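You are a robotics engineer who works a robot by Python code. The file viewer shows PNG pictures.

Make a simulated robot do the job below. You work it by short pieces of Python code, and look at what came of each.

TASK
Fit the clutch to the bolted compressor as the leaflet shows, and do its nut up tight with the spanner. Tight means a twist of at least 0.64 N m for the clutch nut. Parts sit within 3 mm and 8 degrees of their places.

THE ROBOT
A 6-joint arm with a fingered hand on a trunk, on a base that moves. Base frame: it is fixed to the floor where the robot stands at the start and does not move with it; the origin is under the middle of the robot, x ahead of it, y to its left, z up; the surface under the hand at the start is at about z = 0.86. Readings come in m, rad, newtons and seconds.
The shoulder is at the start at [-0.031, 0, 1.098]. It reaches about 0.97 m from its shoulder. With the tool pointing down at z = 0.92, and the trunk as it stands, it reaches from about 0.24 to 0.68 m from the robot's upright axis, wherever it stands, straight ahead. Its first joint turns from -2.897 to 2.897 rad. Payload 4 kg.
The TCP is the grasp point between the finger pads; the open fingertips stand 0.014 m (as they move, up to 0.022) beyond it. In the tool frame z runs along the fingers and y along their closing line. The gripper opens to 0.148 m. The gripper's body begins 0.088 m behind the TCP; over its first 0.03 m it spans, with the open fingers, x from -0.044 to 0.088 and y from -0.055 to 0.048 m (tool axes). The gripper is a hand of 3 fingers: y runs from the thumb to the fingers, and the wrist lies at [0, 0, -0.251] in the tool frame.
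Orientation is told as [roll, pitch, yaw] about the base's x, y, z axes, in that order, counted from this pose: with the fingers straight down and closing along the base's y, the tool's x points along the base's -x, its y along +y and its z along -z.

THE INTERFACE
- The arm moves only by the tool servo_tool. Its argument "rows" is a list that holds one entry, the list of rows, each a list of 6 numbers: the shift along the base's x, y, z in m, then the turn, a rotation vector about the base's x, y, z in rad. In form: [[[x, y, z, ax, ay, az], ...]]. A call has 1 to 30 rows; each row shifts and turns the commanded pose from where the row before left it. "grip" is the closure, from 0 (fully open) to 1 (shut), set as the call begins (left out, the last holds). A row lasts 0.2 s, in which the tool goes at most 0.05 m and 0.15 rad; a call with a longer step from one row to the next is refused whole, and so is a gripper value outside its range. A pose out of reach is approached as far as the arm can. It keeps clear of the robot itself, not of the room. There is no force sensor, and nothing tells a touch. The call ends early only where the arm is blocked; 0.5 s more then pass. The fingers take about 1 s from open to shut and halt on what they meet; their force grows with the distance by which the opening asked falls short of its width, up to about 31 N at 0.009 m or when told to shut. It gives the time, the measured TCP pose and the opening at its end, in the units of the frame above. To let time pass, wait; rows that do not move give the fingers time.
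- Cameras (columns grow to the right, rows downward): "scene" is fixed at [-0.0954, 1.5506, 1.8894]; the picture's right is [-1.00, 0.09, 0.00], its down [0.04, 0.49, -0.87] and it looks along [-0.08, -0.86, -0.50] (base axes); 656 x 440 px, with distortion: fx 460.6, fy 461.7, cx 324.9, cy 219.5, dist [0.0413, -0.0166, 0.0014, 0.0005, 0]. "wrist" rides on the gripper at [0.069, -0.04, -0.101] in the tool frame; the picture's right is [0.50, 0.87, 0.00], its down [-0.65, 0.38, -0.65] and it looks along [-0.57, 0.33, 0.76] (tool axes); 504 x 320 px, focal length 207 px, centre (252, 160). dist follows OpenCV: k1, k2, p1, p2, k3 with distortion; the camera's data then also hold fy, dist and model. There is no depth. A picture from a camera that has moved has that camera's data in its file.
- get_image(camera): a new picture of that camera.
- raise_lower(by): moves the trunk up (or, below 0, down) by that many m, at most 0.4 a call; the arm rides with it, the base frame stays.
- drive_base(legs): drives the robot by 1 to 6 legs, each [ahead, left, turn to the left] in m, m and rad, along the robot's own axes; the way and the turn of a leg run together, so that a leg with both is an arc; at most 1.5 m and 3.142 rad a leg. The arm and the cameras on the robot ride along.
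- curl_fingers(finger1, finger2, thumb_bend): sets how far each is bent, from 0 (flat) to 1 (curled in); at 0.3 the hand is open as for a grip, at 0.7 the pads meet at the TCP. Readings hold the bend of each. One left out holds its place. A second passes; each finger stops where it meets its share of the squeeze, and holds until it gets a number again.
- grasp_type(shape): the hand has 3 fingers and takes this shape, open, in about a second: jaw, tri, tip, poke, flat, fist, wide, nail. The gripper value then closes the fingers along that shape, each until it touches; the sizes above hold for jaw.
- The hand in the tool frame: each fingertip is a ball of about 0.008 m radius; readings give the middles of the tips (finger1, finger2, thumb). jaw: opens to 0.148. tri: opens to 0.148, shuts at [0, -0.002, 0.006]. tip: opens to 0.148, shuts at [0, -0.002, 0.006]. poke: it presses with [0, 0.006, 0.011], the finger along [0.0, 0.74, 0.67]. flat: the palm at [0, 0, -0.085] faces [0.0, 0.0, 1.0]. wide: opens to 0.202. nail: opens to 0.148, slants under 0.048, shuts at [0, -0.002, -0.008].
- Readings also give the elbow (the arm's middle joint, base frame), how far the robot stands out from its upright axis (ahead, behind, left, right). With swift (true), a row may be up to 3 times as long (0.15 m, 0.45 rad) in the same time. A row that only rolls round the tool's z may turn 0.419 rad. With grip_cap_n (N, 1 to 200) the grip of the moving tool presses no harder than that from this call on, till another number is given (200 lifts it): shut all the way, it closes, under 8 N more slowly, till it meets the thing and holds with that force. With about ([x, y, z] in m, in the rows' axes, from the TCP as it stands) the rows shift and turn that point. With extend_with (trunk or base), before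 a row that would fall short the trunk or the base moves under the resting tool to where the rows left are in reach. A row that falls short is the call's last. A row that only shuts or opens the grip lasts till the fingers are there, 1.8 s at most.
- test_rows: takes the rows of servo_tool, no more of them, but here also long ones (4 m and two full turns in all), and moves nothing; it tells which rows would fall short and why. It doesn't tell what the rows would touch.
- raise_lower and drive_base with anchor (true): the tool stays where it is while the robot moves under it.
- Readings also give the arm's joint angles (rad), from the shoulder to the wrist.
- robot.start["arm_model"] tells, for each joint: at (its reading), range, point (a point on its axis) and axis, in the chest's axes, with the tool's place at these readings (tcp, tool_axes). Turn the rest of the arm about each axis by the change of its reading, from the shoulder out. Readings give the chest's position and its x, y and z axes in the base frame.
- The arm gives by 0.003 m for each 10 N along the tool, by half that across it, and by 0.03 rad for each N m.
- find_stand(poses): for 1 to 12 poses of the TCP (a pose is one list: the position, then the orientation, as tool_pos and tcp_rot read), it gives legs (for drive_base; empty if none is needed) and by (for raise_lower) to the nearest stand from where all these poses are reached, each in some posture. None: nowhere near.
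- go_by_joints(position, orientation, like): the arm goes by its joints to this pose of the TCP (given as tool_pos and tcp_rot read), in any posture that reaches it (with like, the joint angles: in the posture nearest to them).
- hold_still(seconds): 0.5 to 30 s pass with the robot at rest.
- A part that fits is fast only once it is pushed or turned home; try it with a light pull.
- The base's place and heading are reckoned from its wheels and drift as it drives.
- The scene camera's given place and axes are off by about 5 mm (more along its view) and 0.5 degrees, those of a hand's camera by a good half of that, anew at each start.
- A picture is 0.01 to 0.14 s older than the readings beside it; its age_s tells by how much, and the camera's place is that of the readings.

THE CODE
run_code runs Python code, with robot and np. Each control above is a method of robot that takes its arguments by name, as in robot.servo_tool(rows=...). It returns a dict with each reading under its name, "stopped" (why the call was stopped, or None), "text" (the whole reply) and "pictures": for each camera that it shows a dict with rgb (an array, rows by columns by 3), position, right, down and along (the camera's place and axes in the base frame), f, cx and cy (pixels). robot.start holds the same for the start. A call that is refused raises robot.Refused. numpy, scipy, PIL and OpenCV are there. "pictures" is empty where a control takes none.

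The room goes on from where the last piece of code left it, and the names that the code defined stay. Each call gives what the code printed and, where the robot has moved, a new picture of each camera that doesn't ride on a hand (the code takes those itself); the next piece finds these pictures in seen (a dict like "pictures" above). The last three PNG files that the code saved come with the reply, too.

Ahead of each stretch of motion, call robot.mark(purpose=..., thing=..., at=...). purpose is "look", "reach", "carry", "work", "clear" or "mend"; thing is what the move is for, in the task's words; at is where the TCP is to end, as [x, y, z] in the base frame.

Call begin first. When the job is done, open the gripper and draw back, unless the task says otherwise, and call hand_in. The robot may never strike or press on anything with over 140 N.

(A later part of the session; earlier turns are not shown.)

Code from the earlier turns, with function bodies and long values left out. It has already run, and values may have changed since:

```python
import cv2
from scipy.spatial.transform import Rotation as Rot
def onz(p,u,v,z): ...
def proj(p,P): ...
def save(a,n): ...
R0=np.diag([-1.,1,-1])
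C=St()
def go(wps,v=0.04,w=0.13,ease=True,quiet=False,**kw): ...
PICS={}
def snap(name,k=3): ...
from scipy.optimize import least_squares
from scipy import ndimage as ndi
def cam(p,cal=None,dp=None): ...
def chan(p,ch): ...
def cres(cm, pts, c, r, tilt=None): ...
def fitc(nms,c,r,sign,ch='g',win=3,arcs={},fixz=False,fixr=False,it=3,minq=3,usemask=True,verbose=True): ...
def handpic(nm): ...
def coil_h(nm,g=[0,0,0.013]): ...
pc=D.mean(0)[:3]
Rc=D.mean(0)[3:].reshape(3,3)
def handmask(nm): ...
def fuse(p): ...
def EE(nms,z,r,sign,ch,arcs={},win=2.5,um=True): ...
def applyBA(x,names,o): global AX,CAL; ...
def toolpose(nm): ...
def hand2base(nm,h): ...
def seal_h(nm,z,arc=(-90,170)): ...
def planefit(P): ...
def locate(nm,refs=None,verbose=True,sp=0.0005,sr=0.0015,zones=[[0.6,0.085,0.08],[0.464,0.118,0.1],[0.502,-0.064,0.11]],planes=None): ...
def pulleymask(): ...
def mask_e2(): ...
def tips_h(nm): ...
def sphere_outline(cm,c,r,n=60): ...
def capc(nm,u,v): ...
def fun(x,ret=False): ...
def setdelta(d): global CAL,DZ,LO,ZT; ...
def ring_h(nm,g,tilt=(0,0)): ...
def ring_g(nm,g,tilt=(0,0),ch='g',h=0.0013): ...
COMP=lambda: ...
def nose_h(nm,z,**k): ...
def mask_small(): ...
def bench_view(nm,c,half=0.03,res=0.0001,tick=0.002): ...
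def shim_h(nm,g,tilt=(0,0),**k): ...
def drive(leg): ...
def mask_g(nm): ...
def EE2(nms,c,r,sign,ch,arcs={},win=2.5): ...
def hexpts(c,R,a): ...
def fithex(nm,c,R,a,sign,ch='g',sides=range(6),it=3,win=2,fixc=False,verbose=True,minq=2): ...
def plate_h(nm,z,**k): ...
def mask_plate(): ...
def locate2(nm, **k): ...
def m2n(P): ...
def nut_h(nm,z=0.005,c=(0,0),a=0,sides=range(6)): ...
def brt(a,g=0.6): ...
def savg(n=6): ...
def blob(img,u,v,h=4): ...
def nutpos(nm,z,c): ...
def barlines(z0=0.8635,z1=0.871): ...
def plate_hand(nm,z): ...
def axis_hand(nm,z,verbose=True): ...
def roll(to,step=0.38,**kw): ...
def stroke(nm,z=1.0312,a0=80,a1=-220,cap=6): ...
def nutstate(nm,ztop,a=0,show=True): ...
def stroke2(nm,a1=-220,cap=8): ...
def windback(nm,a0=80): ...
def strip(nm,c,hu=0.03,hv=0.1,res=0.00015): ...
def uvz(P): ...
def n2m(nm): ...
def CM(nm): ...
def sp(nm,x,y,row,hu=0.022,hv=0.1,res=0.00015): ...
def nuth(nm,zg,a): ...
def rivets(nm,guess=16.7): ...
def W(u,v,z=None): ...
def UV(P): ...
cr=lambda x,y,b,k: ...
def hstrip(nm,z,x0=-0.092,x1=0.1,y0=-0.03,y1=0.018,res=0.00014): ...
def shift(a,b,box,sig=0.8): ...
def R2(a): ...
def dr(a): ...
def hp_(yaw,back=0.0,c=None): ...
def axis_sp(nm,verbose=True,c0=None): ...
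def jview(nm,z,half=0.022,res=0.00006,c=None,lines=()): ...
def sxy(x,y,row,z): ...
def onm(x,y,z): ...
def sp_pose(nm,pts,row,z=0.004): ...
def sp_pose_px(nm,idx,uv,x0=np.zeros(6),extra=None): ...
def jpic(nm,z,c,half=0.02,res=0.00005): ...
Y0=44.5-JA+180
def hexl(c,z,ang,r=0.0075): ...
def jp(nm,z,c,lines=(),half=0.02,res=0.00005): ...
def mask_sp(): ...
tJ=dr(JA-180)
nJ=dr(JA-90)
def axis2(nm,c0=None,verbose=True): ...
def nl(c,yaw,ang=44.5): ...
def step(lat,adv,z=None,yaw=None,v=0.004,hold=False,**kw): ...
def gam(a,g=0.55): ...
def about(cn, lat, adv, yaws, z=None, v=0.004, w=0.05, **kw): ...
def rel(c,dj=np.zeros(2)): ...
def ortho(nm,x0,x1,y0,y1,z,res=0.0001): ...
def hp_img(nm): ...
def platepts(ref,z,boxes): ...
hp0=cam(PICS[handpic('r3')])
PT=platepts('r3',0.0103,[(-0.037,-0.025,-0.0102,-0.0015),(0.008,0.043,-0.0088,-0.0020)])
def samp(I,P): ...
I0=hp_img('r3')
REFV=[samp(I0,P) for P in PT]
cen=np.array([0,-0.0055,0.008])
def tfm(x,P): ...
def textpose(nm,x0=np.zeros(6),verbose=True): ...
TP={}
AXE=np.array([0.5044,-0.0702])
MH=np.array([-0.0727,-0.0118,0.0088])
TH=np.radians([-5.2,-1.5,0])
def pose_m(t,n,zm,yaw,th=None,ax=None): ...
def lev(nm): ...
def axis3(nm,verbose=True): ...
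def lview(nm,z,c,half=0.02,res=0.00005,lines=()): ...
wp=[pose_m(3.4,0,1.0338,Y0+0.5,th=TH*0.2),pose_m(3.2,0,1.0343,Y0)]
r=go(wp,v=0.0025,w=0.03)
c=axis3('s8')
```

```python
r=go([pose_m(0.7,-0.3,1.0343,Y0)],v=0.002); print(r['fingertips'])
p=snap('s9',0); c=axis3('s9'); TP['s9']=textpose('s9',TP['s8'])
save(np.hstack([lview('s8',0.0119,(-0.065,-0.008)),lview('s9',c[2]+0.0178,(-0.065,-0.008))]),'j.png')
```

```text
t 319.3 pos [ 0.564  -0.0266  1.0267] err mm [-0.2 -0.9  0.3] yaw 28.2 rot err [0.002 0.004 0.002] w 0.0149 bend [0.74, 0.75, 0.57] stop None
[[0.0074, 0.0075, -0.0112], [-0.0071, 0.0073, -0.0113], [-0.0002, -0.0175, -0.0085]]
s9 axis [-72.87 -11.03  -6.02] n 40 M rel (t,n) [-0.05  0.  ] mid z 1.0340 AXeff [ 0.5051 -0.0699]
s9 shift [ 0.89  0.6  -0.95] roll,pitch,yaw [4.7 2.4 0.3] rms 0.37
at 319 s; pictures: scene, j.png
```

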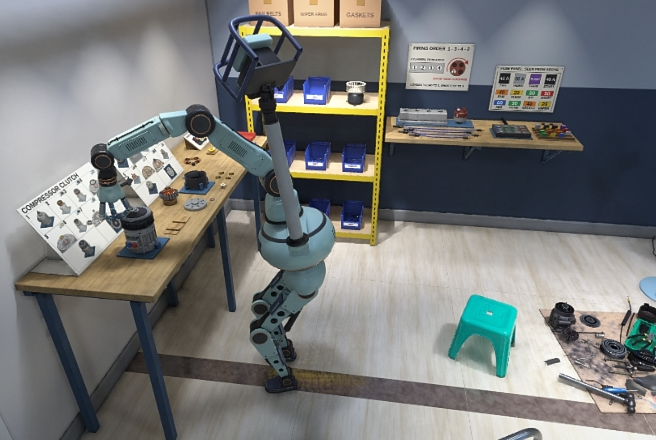

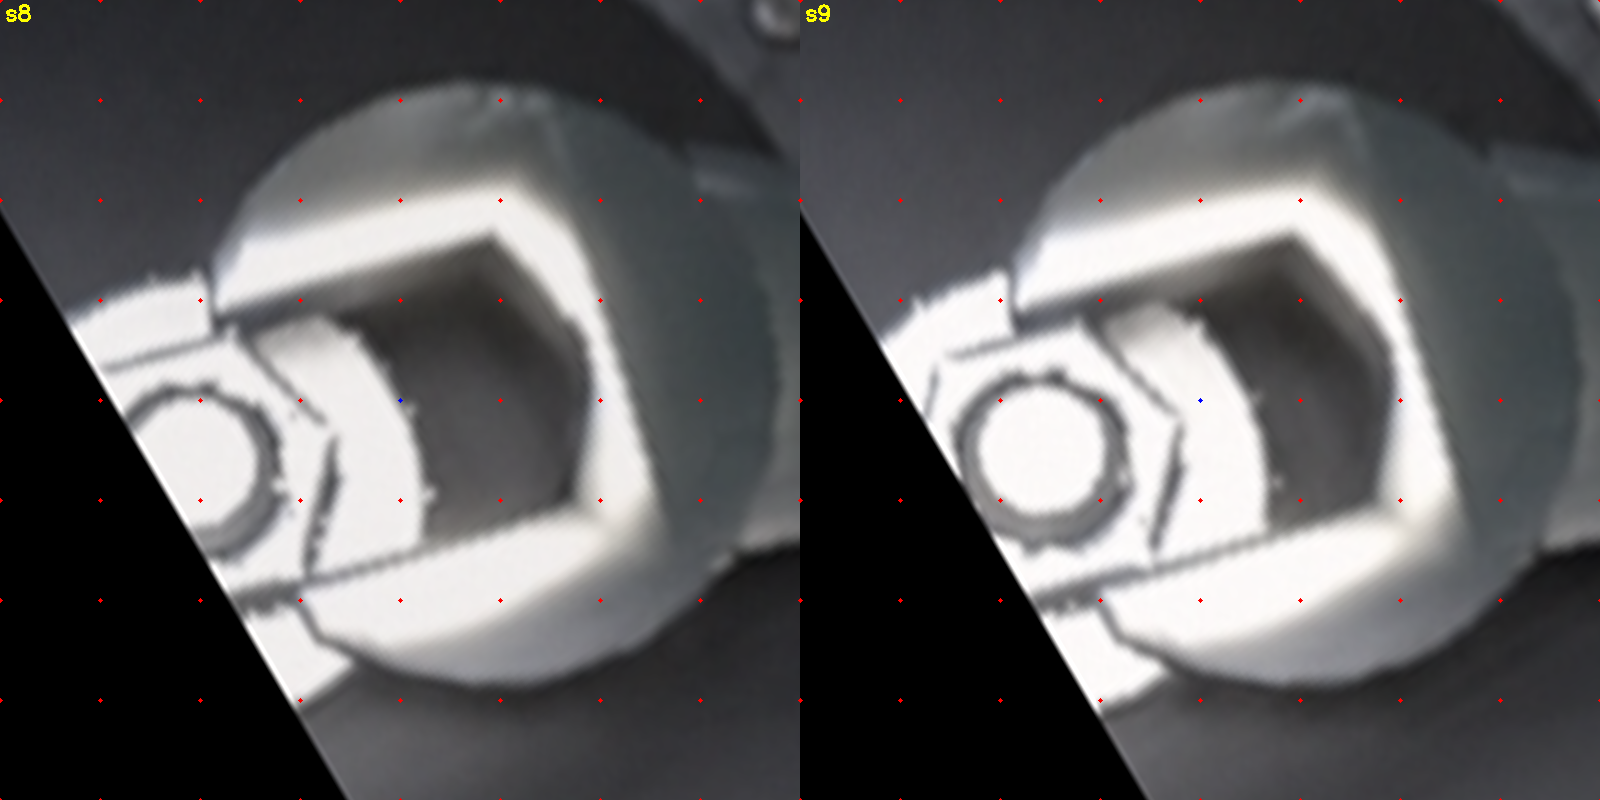

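```python
r=go([pose_m(-8.8,-0.3,1.0346,Y0)],v=0.003); print(r['fingertips'])
p=snap('t0',3); c=axis3('t0'); TP['t0']=textpose('t0',TP['s9'])
save(np.hstack([lview('s9',0.0119,(-0.065,-0.008)),lview('t0',c[2]+0.0178,(-0.065,-0.008))]),'j.png')
```

```text
t 320.6 pos [ 0.5571 -0.0334  1.0277] err mm [-0.3 -1.   1. ] yaw 28.2 rot err [0.001 0.005 0.002] w 0.0149 bend [0.74, 0.75, 0.57] stop None
[[0.0074, 0.0075, -0.0112], [-0.0071, 0.0073, -0.0113], [-0.0002, -0.0175, -0.0085]]
t0 axis [-63.59  -8.06  -6.42] n 43 M rel (t,n) [-9.79 -0.24] mid z 1.0344 AXeff [ 0.5051 -0.0695]
t0 shift [ 0.98  0.66 -1.09] roll,pitch,yaw [4.9 2.2 0.1] rms 0.37
at 321 s; pictures: scene, t0.png, j.png
```

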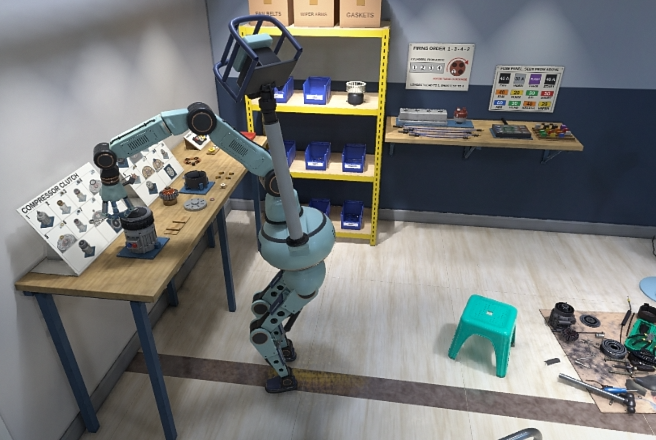

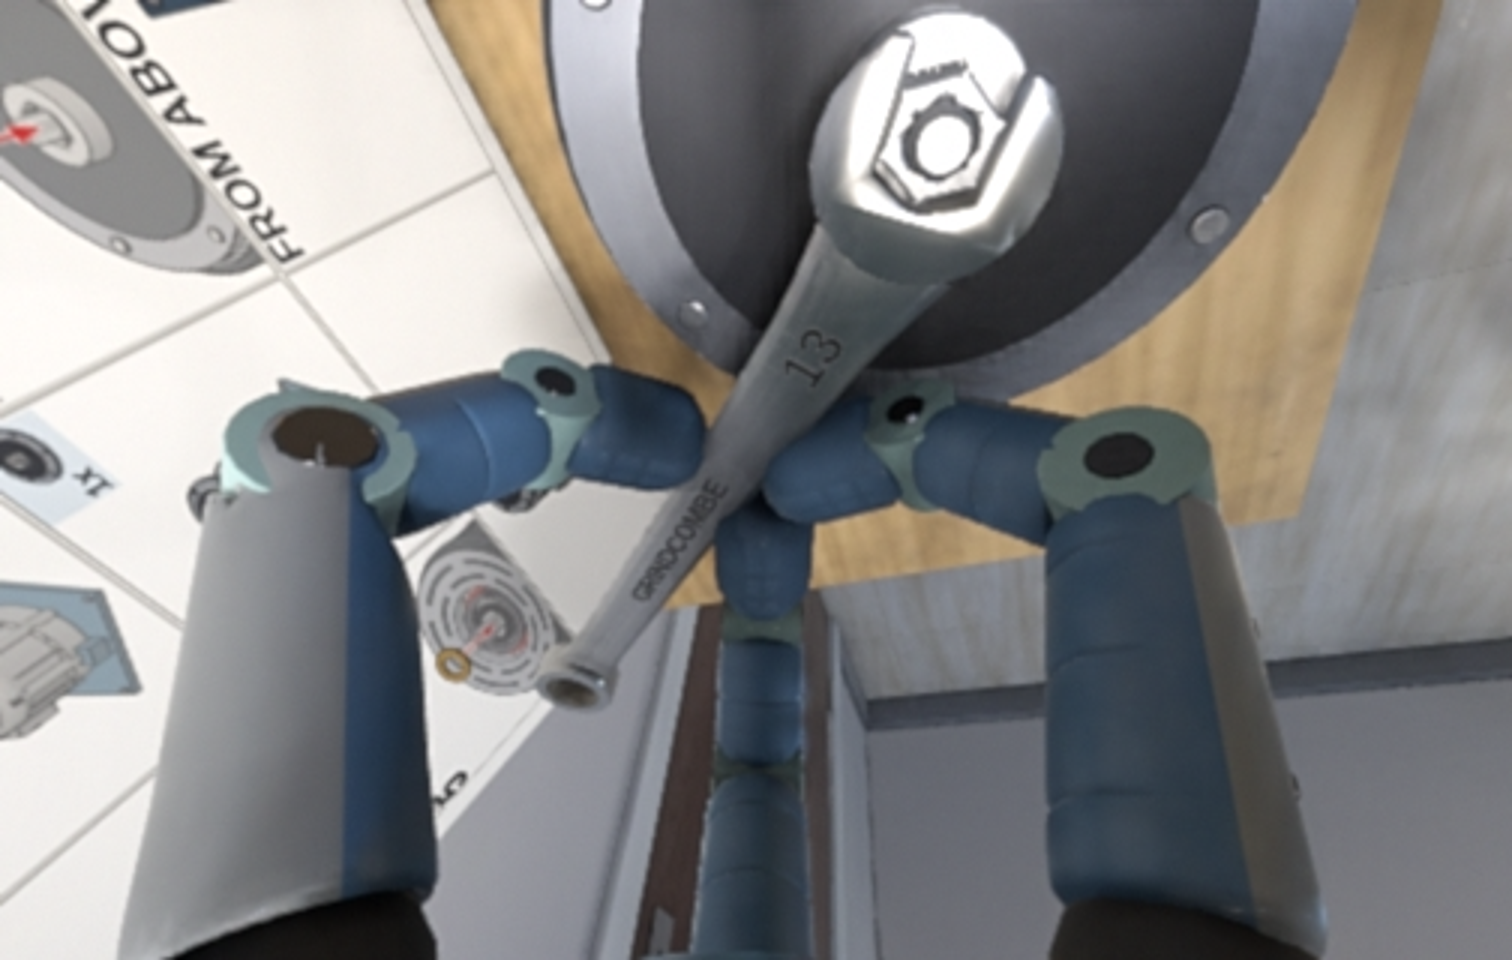

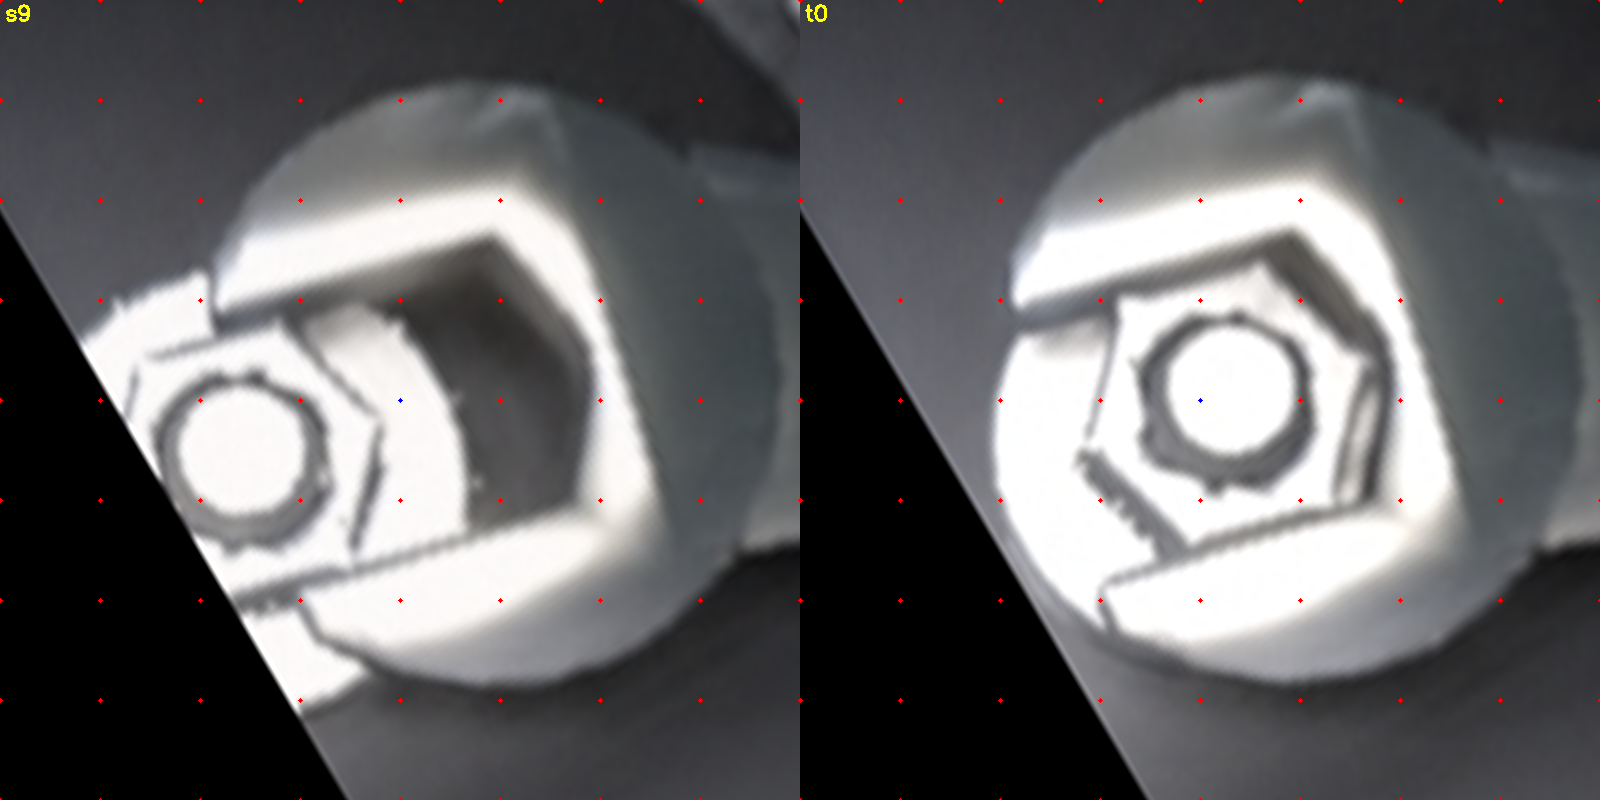

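```python
def nutang(nm,c,a0):
    h,L=lev(nm); cc,R_,a=fithex(h,np.r_[c[:2],c[2]+0.0178],0.0072,a0,-1,ch='g',verbose=False,win=1.8,minq=2)
    return cc,R_,a
LOG=[]
def status(nm,prev,a0):
    p=PICS[nm]; c=axis3(nm); TP[nm]=textpose(nm,TP[prev]); y=np.degrees(p['cmd'][1])
    cc,R_,a=nutang(nm,c,a0); print('   nut corner in hand %.1f -> base %.1f  AF %.2f'%(a,a+y,R_*1732),'centre',np.round(cc[:2]*1e3,2))
    e=R2(-y)@(np.array(p['rd']['tool_pos'][:2])-p['cmd'][0][:2]); print('   lag by readings (hand x,y) mm',np.round(e*1e3,1),'tips',p['rd']['fingertips'])
    LOG.append((nm,y,a+y,c,TP[nm])); return c,a
c,a=status('t0','s9',16.3)
q=pose_m(-8.8,-0.3,1.0346,Y0-25)[0]
robot.mark(purpose='work',thing='clutch nut',at=[float(v) for v in q])
r=go([pose_m(-8.8,-0.3,1.0346,Y0-d) for d in(2.5,5,7.5,10)],v=0.003,w=0.04)
p=snap('t1',3); c,a=status('t1','t0',22)
save(np.hstack([lview('t0',0.0114,(-0.065,-0.008)),lview('t1',c[2]+0.0178,(-0.065,-0.008))]),'j.png')
```

```text
t0 axis [-63.59  -8.06  -6.42] n 43 M rel (t,n) [-9.79 -0.24] mid z 1.0344 AXeff [ 0.5051 -0.0695]
t0 shift [ 0.98  0.66 -1.09] roll,pitch,yaw [4.9 2.2 0.1] rms 0.37
   nut corner in hand 15.8 -> base 44.0  AF 12.18 centre [-63.73  -8.18]
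   lag by readings (hand x,y) mm [-0.7 -0.8] tips [[0.0074, 0.0075, -0.0112], [-0.0071, 0.0073, -0.0113], [-0.0002, -0.0175, -0.0085]]
t 322.0 pos [ 0.563  -0.0414  1.0284] err mm [-0.1  0.8  1.7] yaw 18.2 rot err [0.003 0.005 0.002] w 0.0148 bend [0.74, 0.75, 0.58] stop None
t1 axis [-63.35  -9.96  -6.78] n 43 M rel (t,n) [-9.49  1.65] mid z 1.0347 AXeff [ 0.5061 -0.0714]
t1 shift [ 2.17  2.16 -3.59] roll,pitch,yaw [17.   1.1  0.2] rms 1.26
   nut corner in hand 22.8 -> base 41.0  AF 12.21 centre [-63.54 -10.03]
   lag by readings (hand x,y) mm [0.1 0.8] tips [[0.009, 0.0082, -0.0111], [-0.0069, 0.008, -0.0109], [0.0002, -0.0167, -0.0087]]
at 322 s; pictures: scene, t1.png, j.png
```

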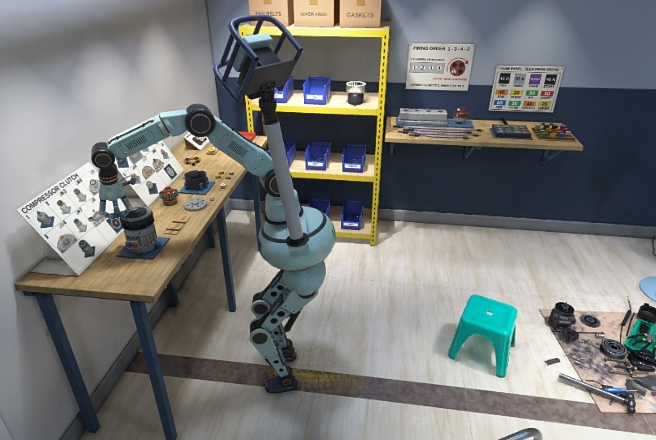

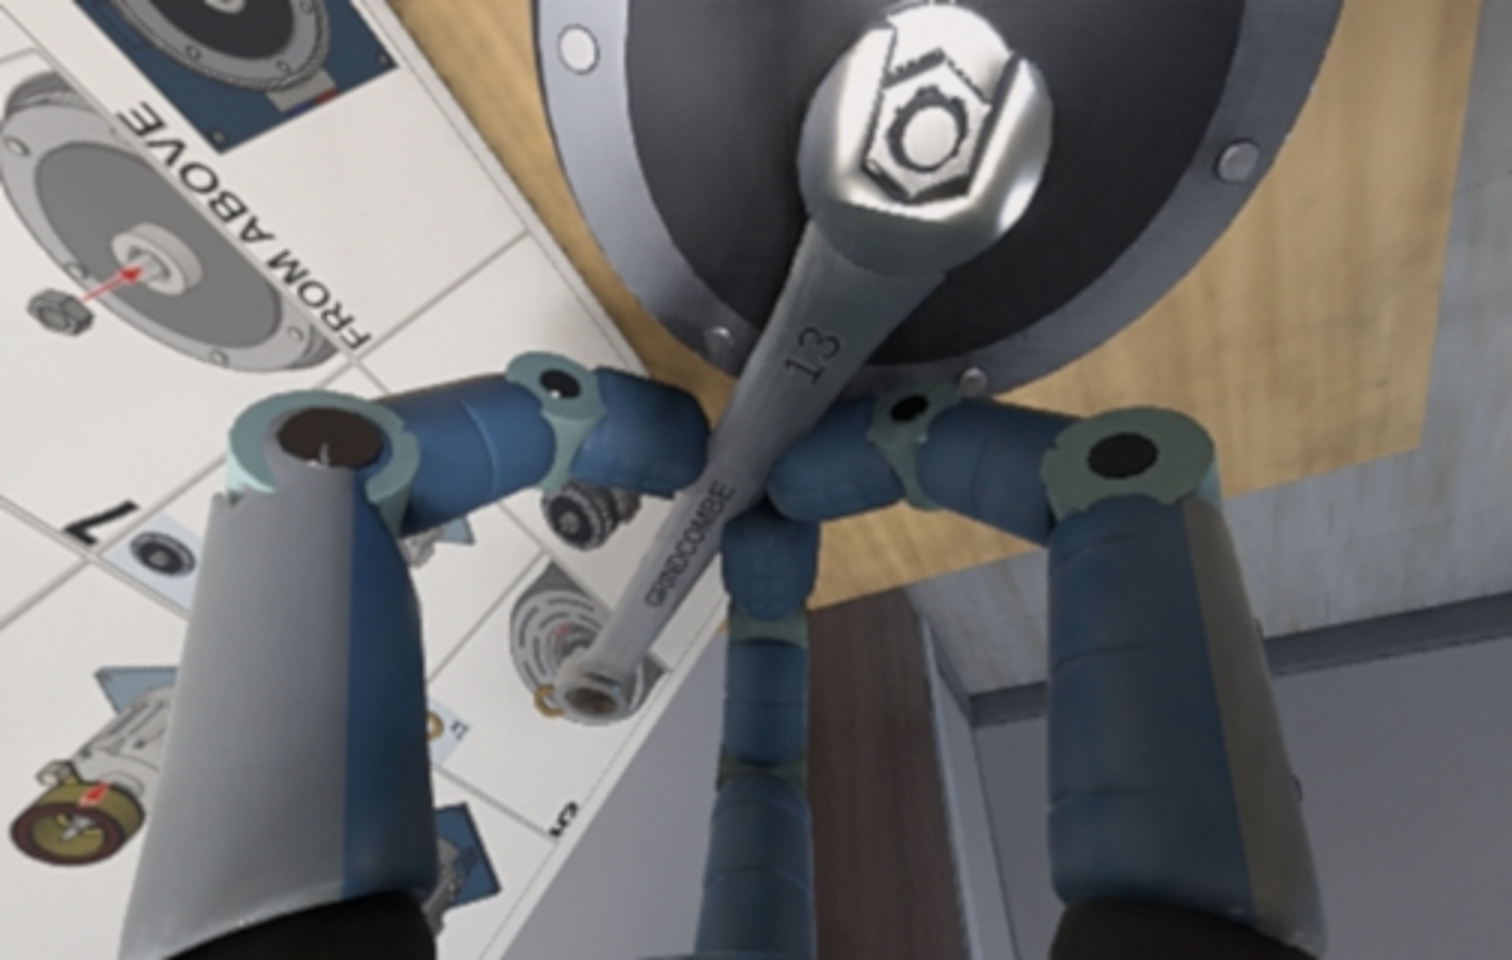

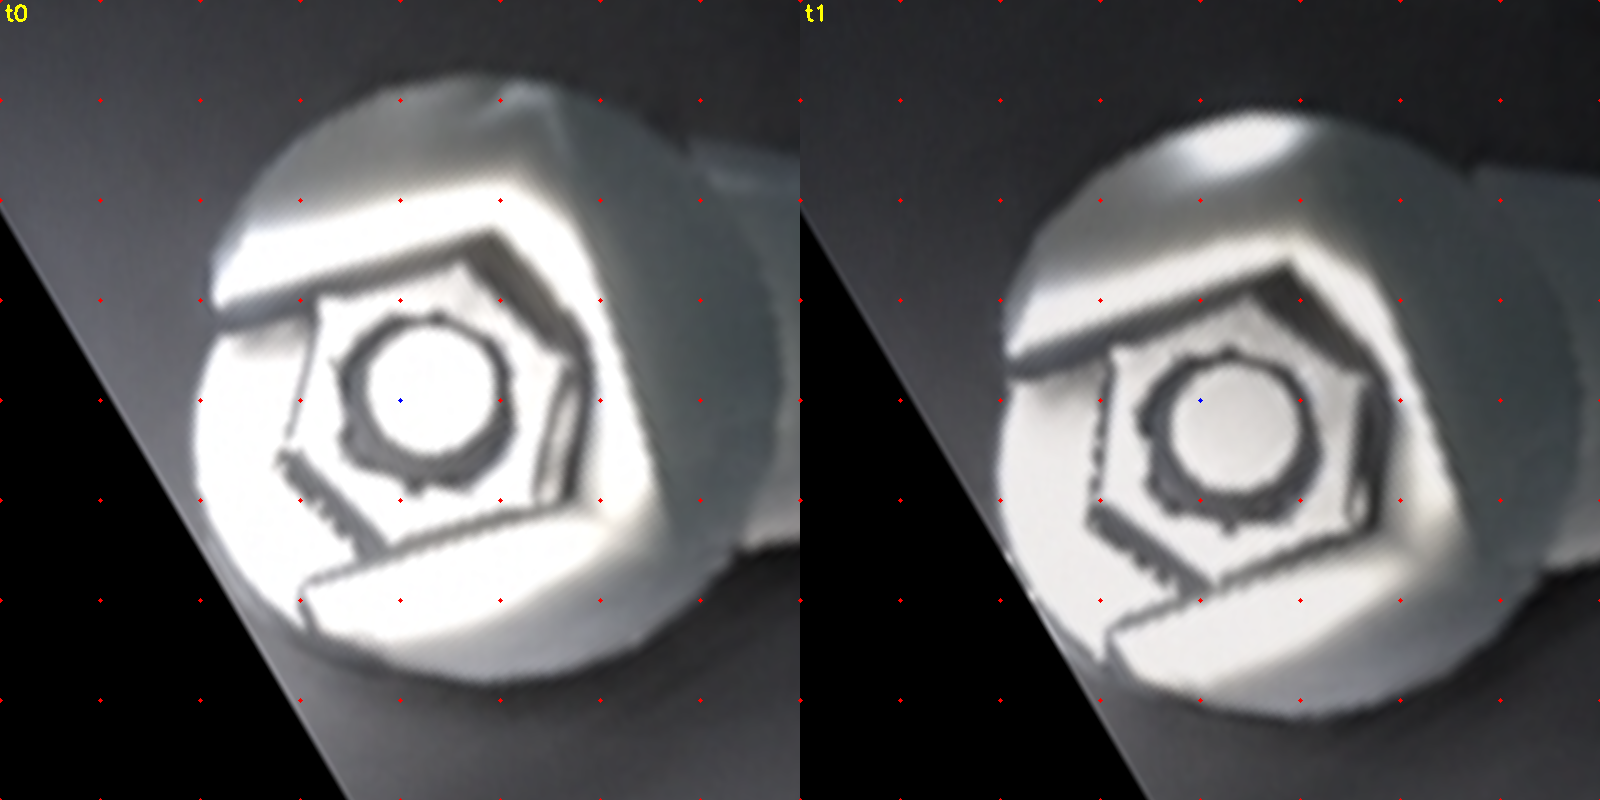

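```python
def textpose2(nm,prev):
    best=None
    I=hp_img(nm); nz=lambda v:(v-v.mean())/v.std()
    cost=lambda x:sum(((nz(samp(I,tfm(x,P)))-nz(v))**2).sum() for P,v in zip(PT,REFV))
    cand=[TP[prev]+np.array([dx,dy,0,0,0,np.radians(dyaw)]) for dx in(-0.0007,0,0.0007) for dy in np.arange(-0.002,0.0021,0.0005) for dyaw in np.arange(-4,4.1,0.7)]
    TP[nm]=textpose(nm,min(cand,key=cost)); return TP[nm]
def status(nm,prev,a0):
    p=PICS[nm]; c=axis3(nm); textpose2(nm,prev); y=np.degrees(p['cmd'][1])
    cc,R_,a=nutang(nm,c,a0); print('   nut corner in hand %.1f -> base %.1f  AF %.2f'%(a,a+y,R_*1732),'centre',np.round(cc[:2]*1e3,2))
    e=R2(-y)@(np.array(p['rd']['tool_pos'][:2])-p['cmd'][0][:2]); print('   lag by readings (hand x,y) mm',np.round(e*1e3,1),'tips',p['rd']['fingertips'])
    return c,a
textpose2('t1','t0')
r=go([pose_m(-8.8,-0.3,1.0344,Y0-d) for d in(11.5,13)],v=0.003,w=0.03)
p=snap('t2',3); c,a=status('t2','t1',24)
save(np.hstack([lview('t1',0.011,(-0.065,-0.008)),lview('t2',c[2]+0.0178,(-0.065,-0.008))]),'j.png')
```

```text
t1 shift [ 1.23  2.11 -1.65] roll,pitch,yaw [5.3 1.  2.7] rms 0.36
t 322.8 pos [ 0.5634 -0.0448  1.0259] err mm [-1.1  0.5 -0.6] yaw 15.2 rot err [0.002 0.007 0.001] w 0.0136 bend [0.74, 0.74, 0.58] stop None
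t2 axis [-62.95 -10.    -6.44] n 42 M rel (t,n) [-9.86  1.79] mid z 1.0344 AXeff [ 0.5064 -0.0714]
t2 shift [ 1.47  2.76 -2.14] roll,pitch,yaw [5.4 1.7 3.3] rms 0.38
   nut corner in hand 23.7 -> base 38.9  AF 12.20 centre [-63.24 -10.14]
   lag by readings (hand x,y) mm [-1.   0.8] tips [[0.0078, 0.0084, -0.0109], [-0.0056, 0.009, -0.0109], [0.0, -0.0173, -0.008]]
at 323 s; pictures: scene, t2.png, j.png
```

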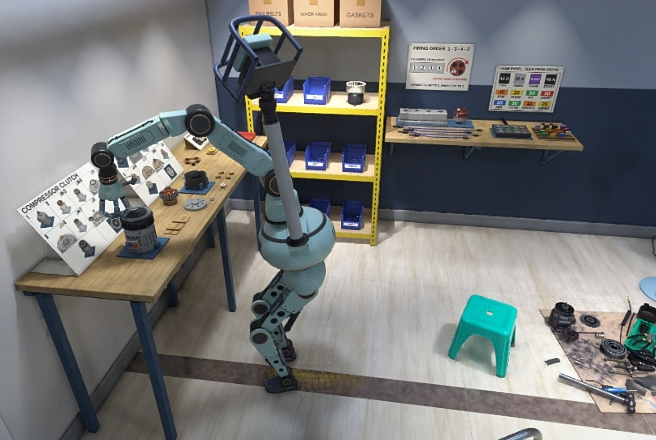

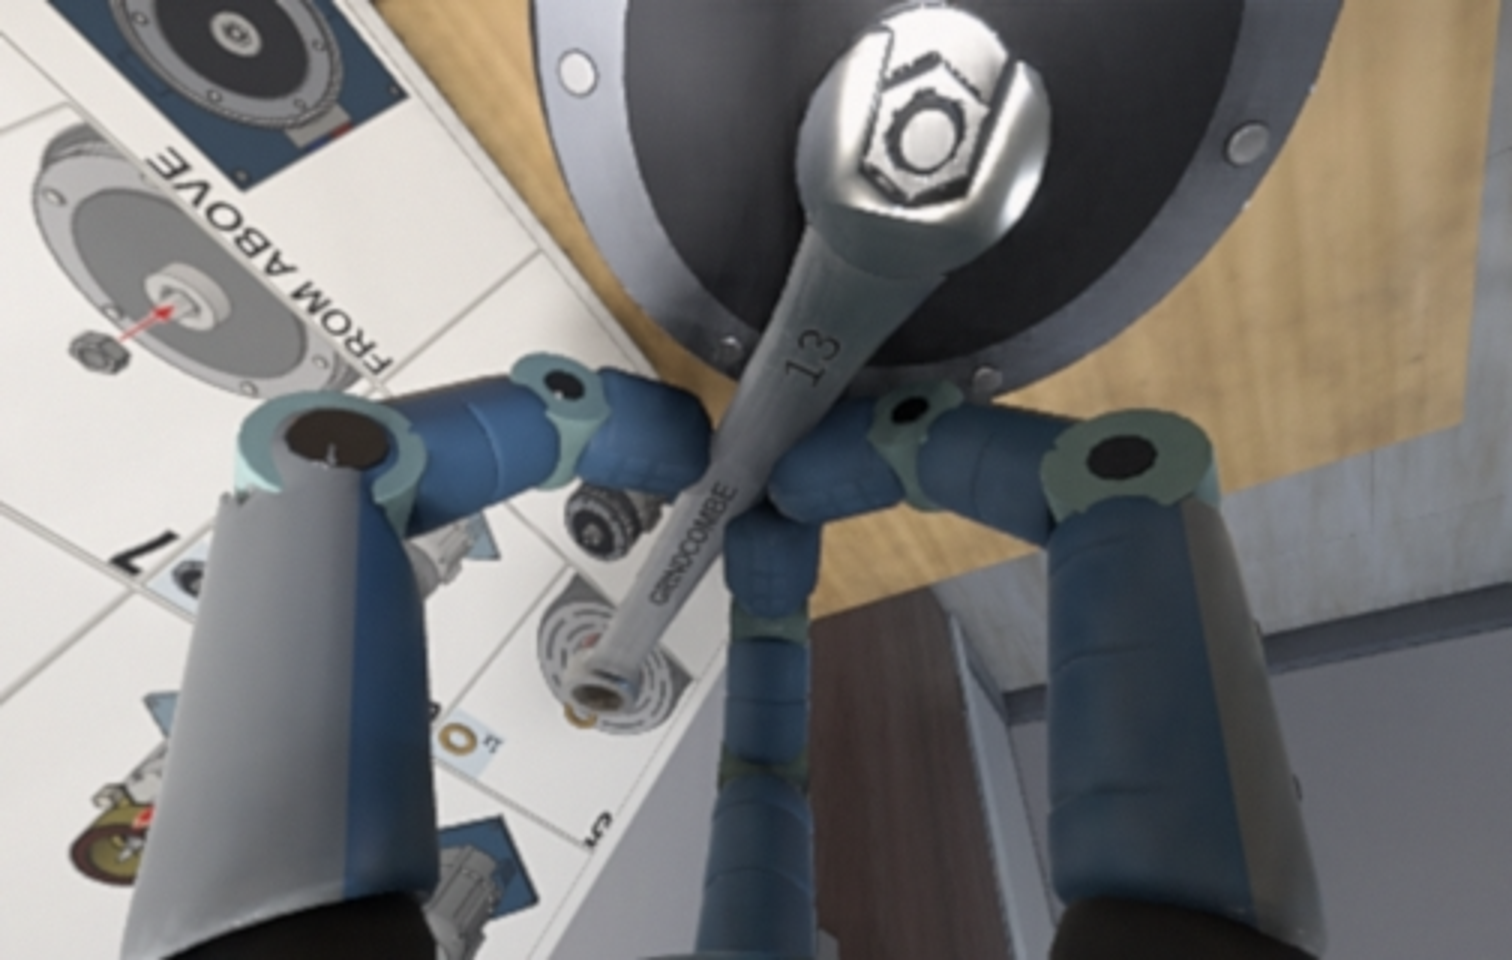

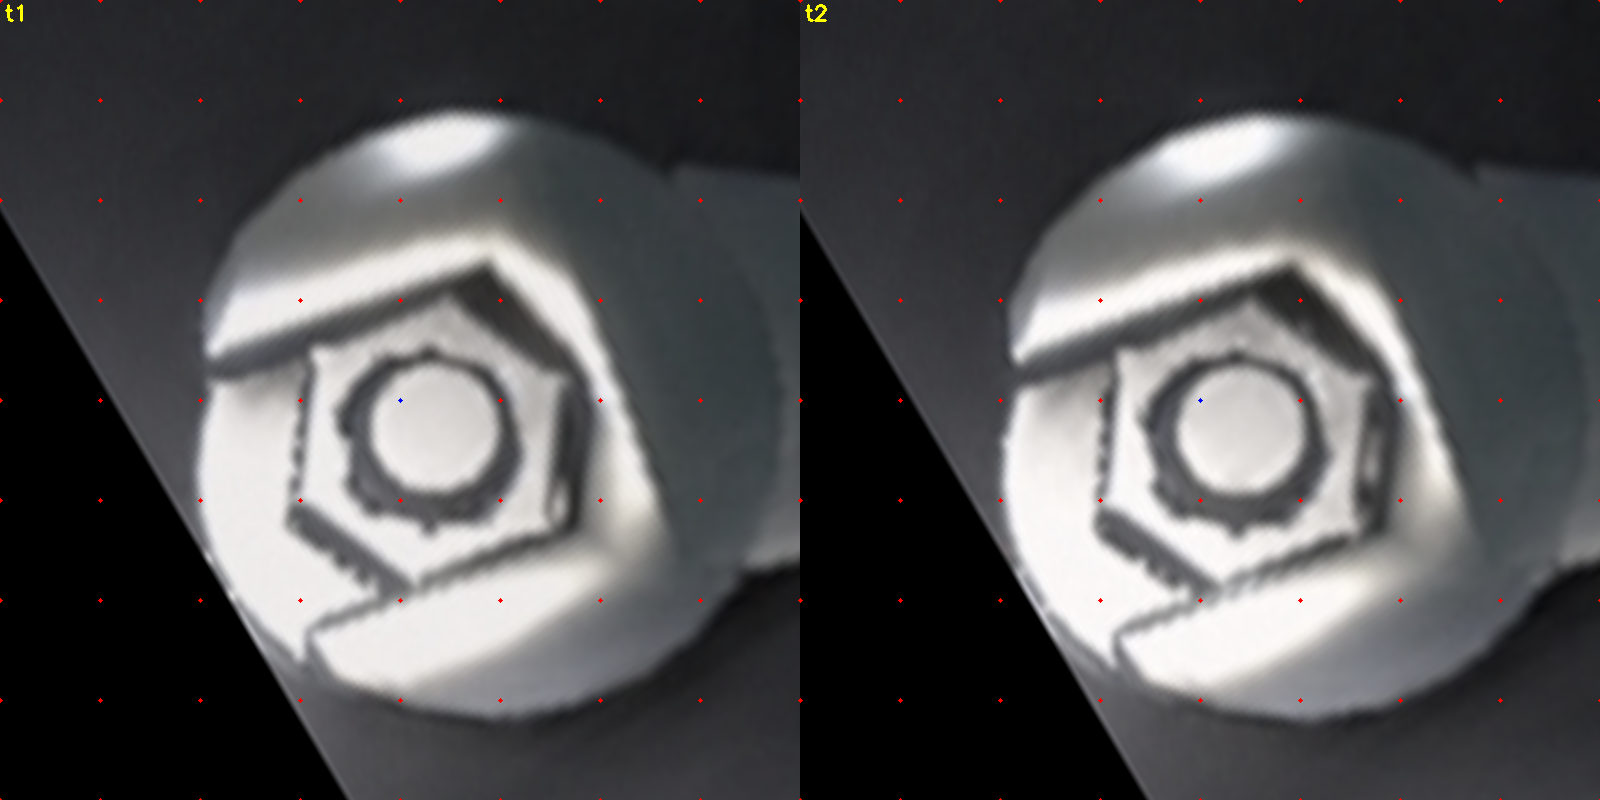

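```python
def rivang(nm,c):
    h,L=lev(nm); hp=cam(PICS[h]); y=np.degrees(PICS[nm]['cmd'][1]); a=np.radians(np.arange(-110,130,0.25)); rr=np.arange(-0.0035,0.00351,0.00025)
    A,R_=np.meshgrid(a,0.0485+rr); P=np.c_[c[0]+(R_*np.cos(A)).ravel(),c[1]+(R_*np.sin(A)).ravel(),np.full(A.size,c[2]+0.001)]
    uv=proj(hp,P).astype(np.float32).reshape(*A.shape,2); S=cv2.remap(PICS[nm]['rgb'],uv[...,0],uv[...,1],cv2.INTER_CUBIC)
    S=np.roll(S,int(round((y-15)*4)),1); return cv2.resize(S,None,fx=1.5,fy=1.5)
r=go([pose_m(-8.9,-0.3,1.0341,Y0-d) for d in(15,17,19)],v=0.003,w=0.03)
p=snap('t3',3); c,a=status('t3','t2',24)
save(np.hstack([lview('t2',0.011,(-0.065,-0.008)),lview('t3',c[2]+0.0178,(-0.065,-0.008))]),'j.png')
save(np.vstack([rivang(n,axis3(n,False)) for n in('s1','t0','t1','t2','t3')]),'rv.png')
```

```text
t 324.1 pos [ 0.5656 -0.0496  1.0274] err mm [-1.1  2.1  1.2] yaw 9.2 rot err [-0.001  0.005  0.005] w 0.0129 bend [0.74, 0.74, 0.59] stop None
t3 axis [-65.05 -10.71  -1.17] n 29 M rel (t,n) [-7.65  1.89] mid z 1.0291 AXeff [ 0.5042 -0.0727]
t3 shift [ 1.52  3.09 -2.52] roll,pitch,yaw [5.3 1.2 4.9] rms 0.39
   nut corner in hand 21.8 -> base 31.0  AF 12.32 centre [-65.61 -10.85]
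   lag by readings (hand x,y) mm [-0.8  2.3] tips [[0.0082, 0.0081, -0.0097], [-0.0062, 0.0094, -0.0094], [0.0, -0.0173, -0.008]]
at 324 s; pictures: scene, t3.png, j.png, rv.png
```

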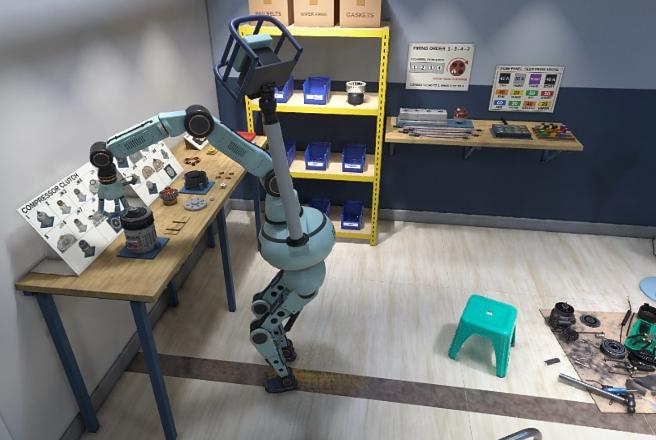

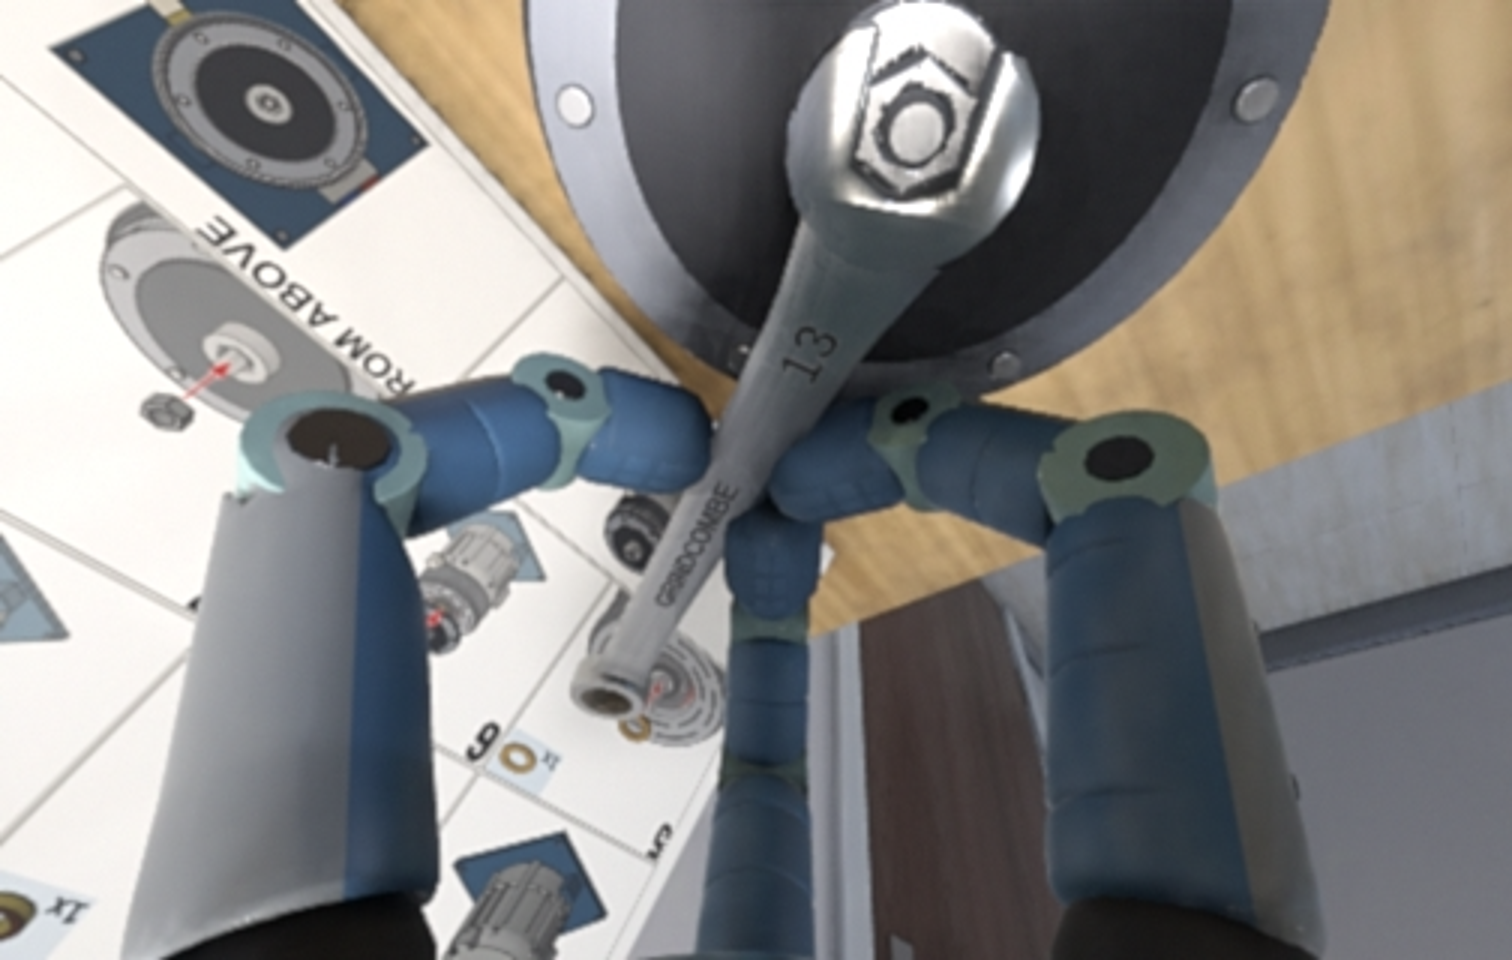

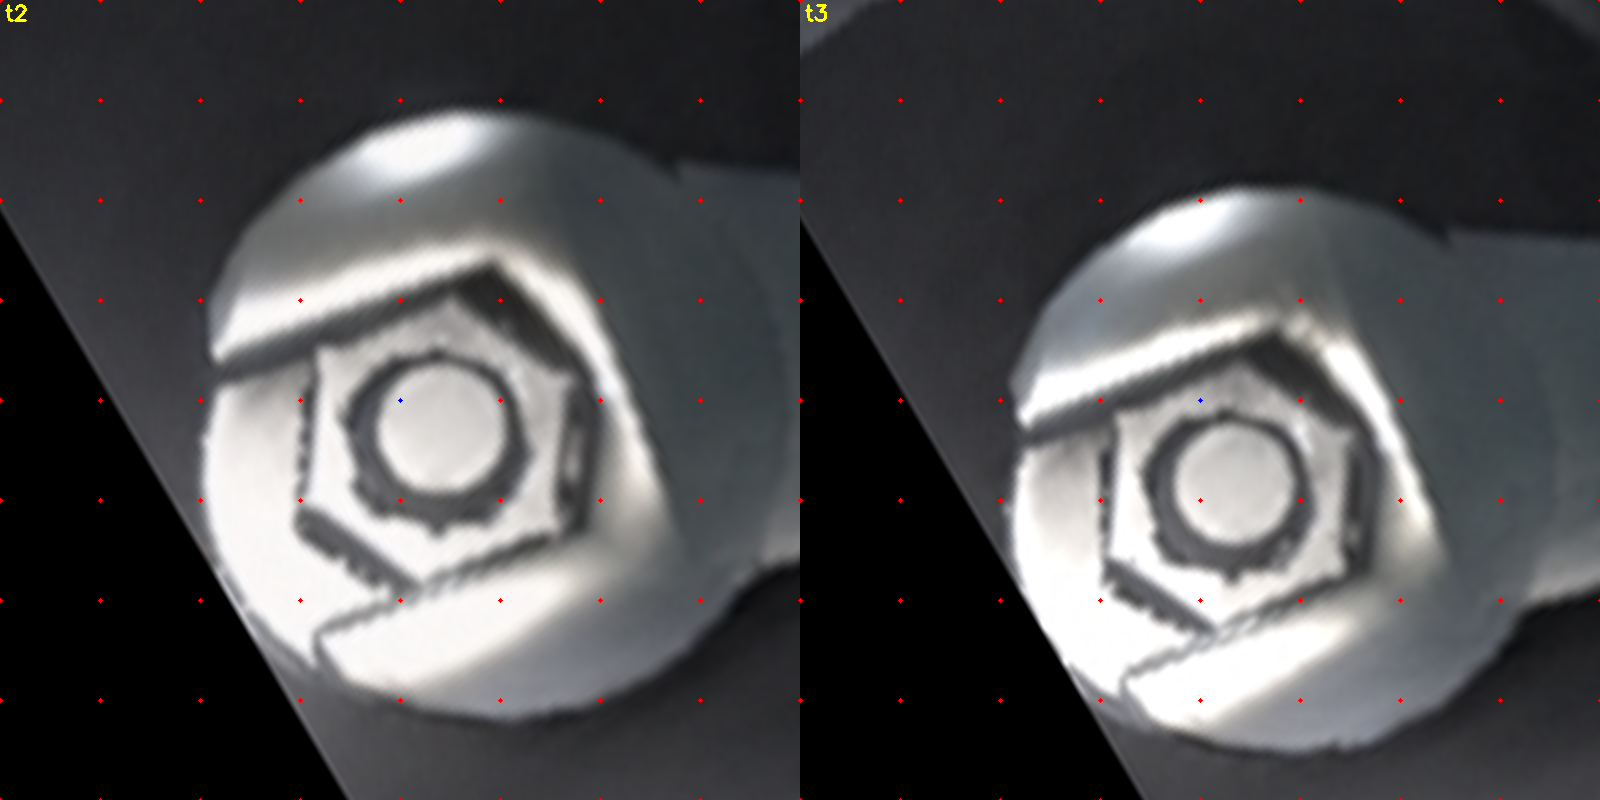

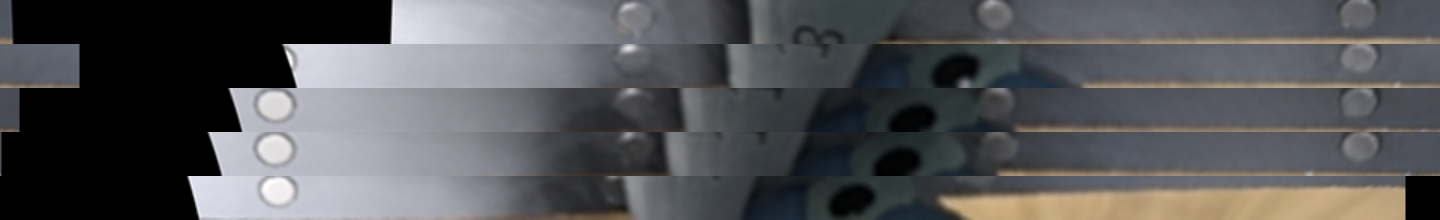

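```python
def axis3(nm,verbose=True,c0=None):
    p=PICS[nm]; h,L=lev(nm); y=np.degrees(p['cmd'][1]); c=np.r_[R2(-y)@(AXE-p['cmd'][0][:2]),1.020-p['cmd'][0][2]]
    best=None
    for dx in(-0.001,0.001):
        for dy in(0.001,-0.001,-0.003,-0.005):
            try:
                c1,_,E1=fitc([h],c+[dx,dy,0],0.0414,1,fixr=True,fixz=True,arcs={h:(-130,150)},usemask=True,verbose=False,win=4)
                sc=(np.abs(cres(cam(PICS[h]),E1[h],c1,0.0414))<0.6).sum()
                if best is None or sc>best[0]: best=(sc,c1)
            except Exception: pass
    c1,_,E1=fitc([h],best[1],0.0414,1,fixr=True,arcs={h:(-130,150)},usemask=True,verbose=False,win=3)
    if verbose: print(nm,'axis',np.round(c1*1e3,2),'n',len(E1[h]),'TCP z %.4f'%(1.020-c1[2]),'lag (hand x,y) mm',np.round((c-c1)[:2]*1e3,2))
    return c1
for n,pv,a0 in(('t0','s9',16),('t1','t0',22),('t2','t1',24),('t3','t2',26)): c,a=status(n,pv,a0)
save(np.vstack([rivang(n,axis3(n,False)) for n in('s1','t0','t1','t2','t3')]),'rv.png')
save(np.hstack([lview('t2',0.011,(-0.065,-0.008)),lview('t3',c[2]+0.0178,(-0.065,-0.008))]),'j.png')
```

```text
t0 axis [-63.58  -8.06  -6.43] n 43 TCP z 1.0264 lag (hand x,y) mm [-0.98 -0.23]
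t0 shift [ 1.08  0.74 -1.23] roll,pitch,yaw [5.4 2.  0.1] rms 0.37
   nut corner in hand 15.8 -> base 44.0  AF 12.18 centre [-63.73  -8.18]
   lag by readings (hand x,y) mm [-0.7 -0.8] tips [[0.0074, 0.0075, -0.0112], [-0.0071, 0.0073, -0.0113], [-0.0002, -0.0175, -0.0085]]
t1 axis [-63.35  -9.96  -6.78] n 43 TCP z 1.0268 lag (hand x,y) mm [-1.2   1.68]
t1 shift [ 1.27  2.12 -1.69] roll,pitch,yaw [5.  1.  2.7] rms 0.37
   nut corner in hand 22.8 -> base 41.0  AF 12.21 centre [-63.54 -10.03]
   lag by readings (hand x,y) mm [0.1 0.8] tips [[0.009, 0.0082, -0.0111], [-0.0069, 0.008, -0.0109], [0.0002, -0.0167, -0.0087]]
t2 axis [-62.97 -10.    -6.43] n 42 TCP z 1.0264 lag (hand x,y) mm [-1.59  1.72]
t2 shift [ 1.49  2.76 -2.16] roll,pitch,yaw [5.3 1.7 3.3] rms 0.38
   nut corner in hand 23.7 -> base 38.9  AF 12.20 centre [-63.24 -10.14]
   lag by readings (hand x,y) mm [-1.   0.8] tips [[0.0078, 0.0084, -0.0109], [-0.0056, 0.009, -0.0109], [0.0, -0.0173, -0.008]]
t3 axis [-62.79 -11.35  -6.99] n 43 TCP z 1.0270 lag (hand x,y) mm [-1.67  3.1 ]
t3 shift [ 1.54  3.1  -2.54] roll,pitch,yaw [5.2 1.2 4.9] rms 0.39
   nut corner in hand 24.9 -> base 34.1  AF 12.21 centre [-63.07 -11.55]
   lag by readings (hand x,y) mm [-0.8  2.3] tips [[0.0082, 0.0081, -0.0097], [-0.0062, 0.0094, -0.0094], [0.0, -0.0173, -0.008]]
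at 324 s; pictures: rv.png, j.png
```

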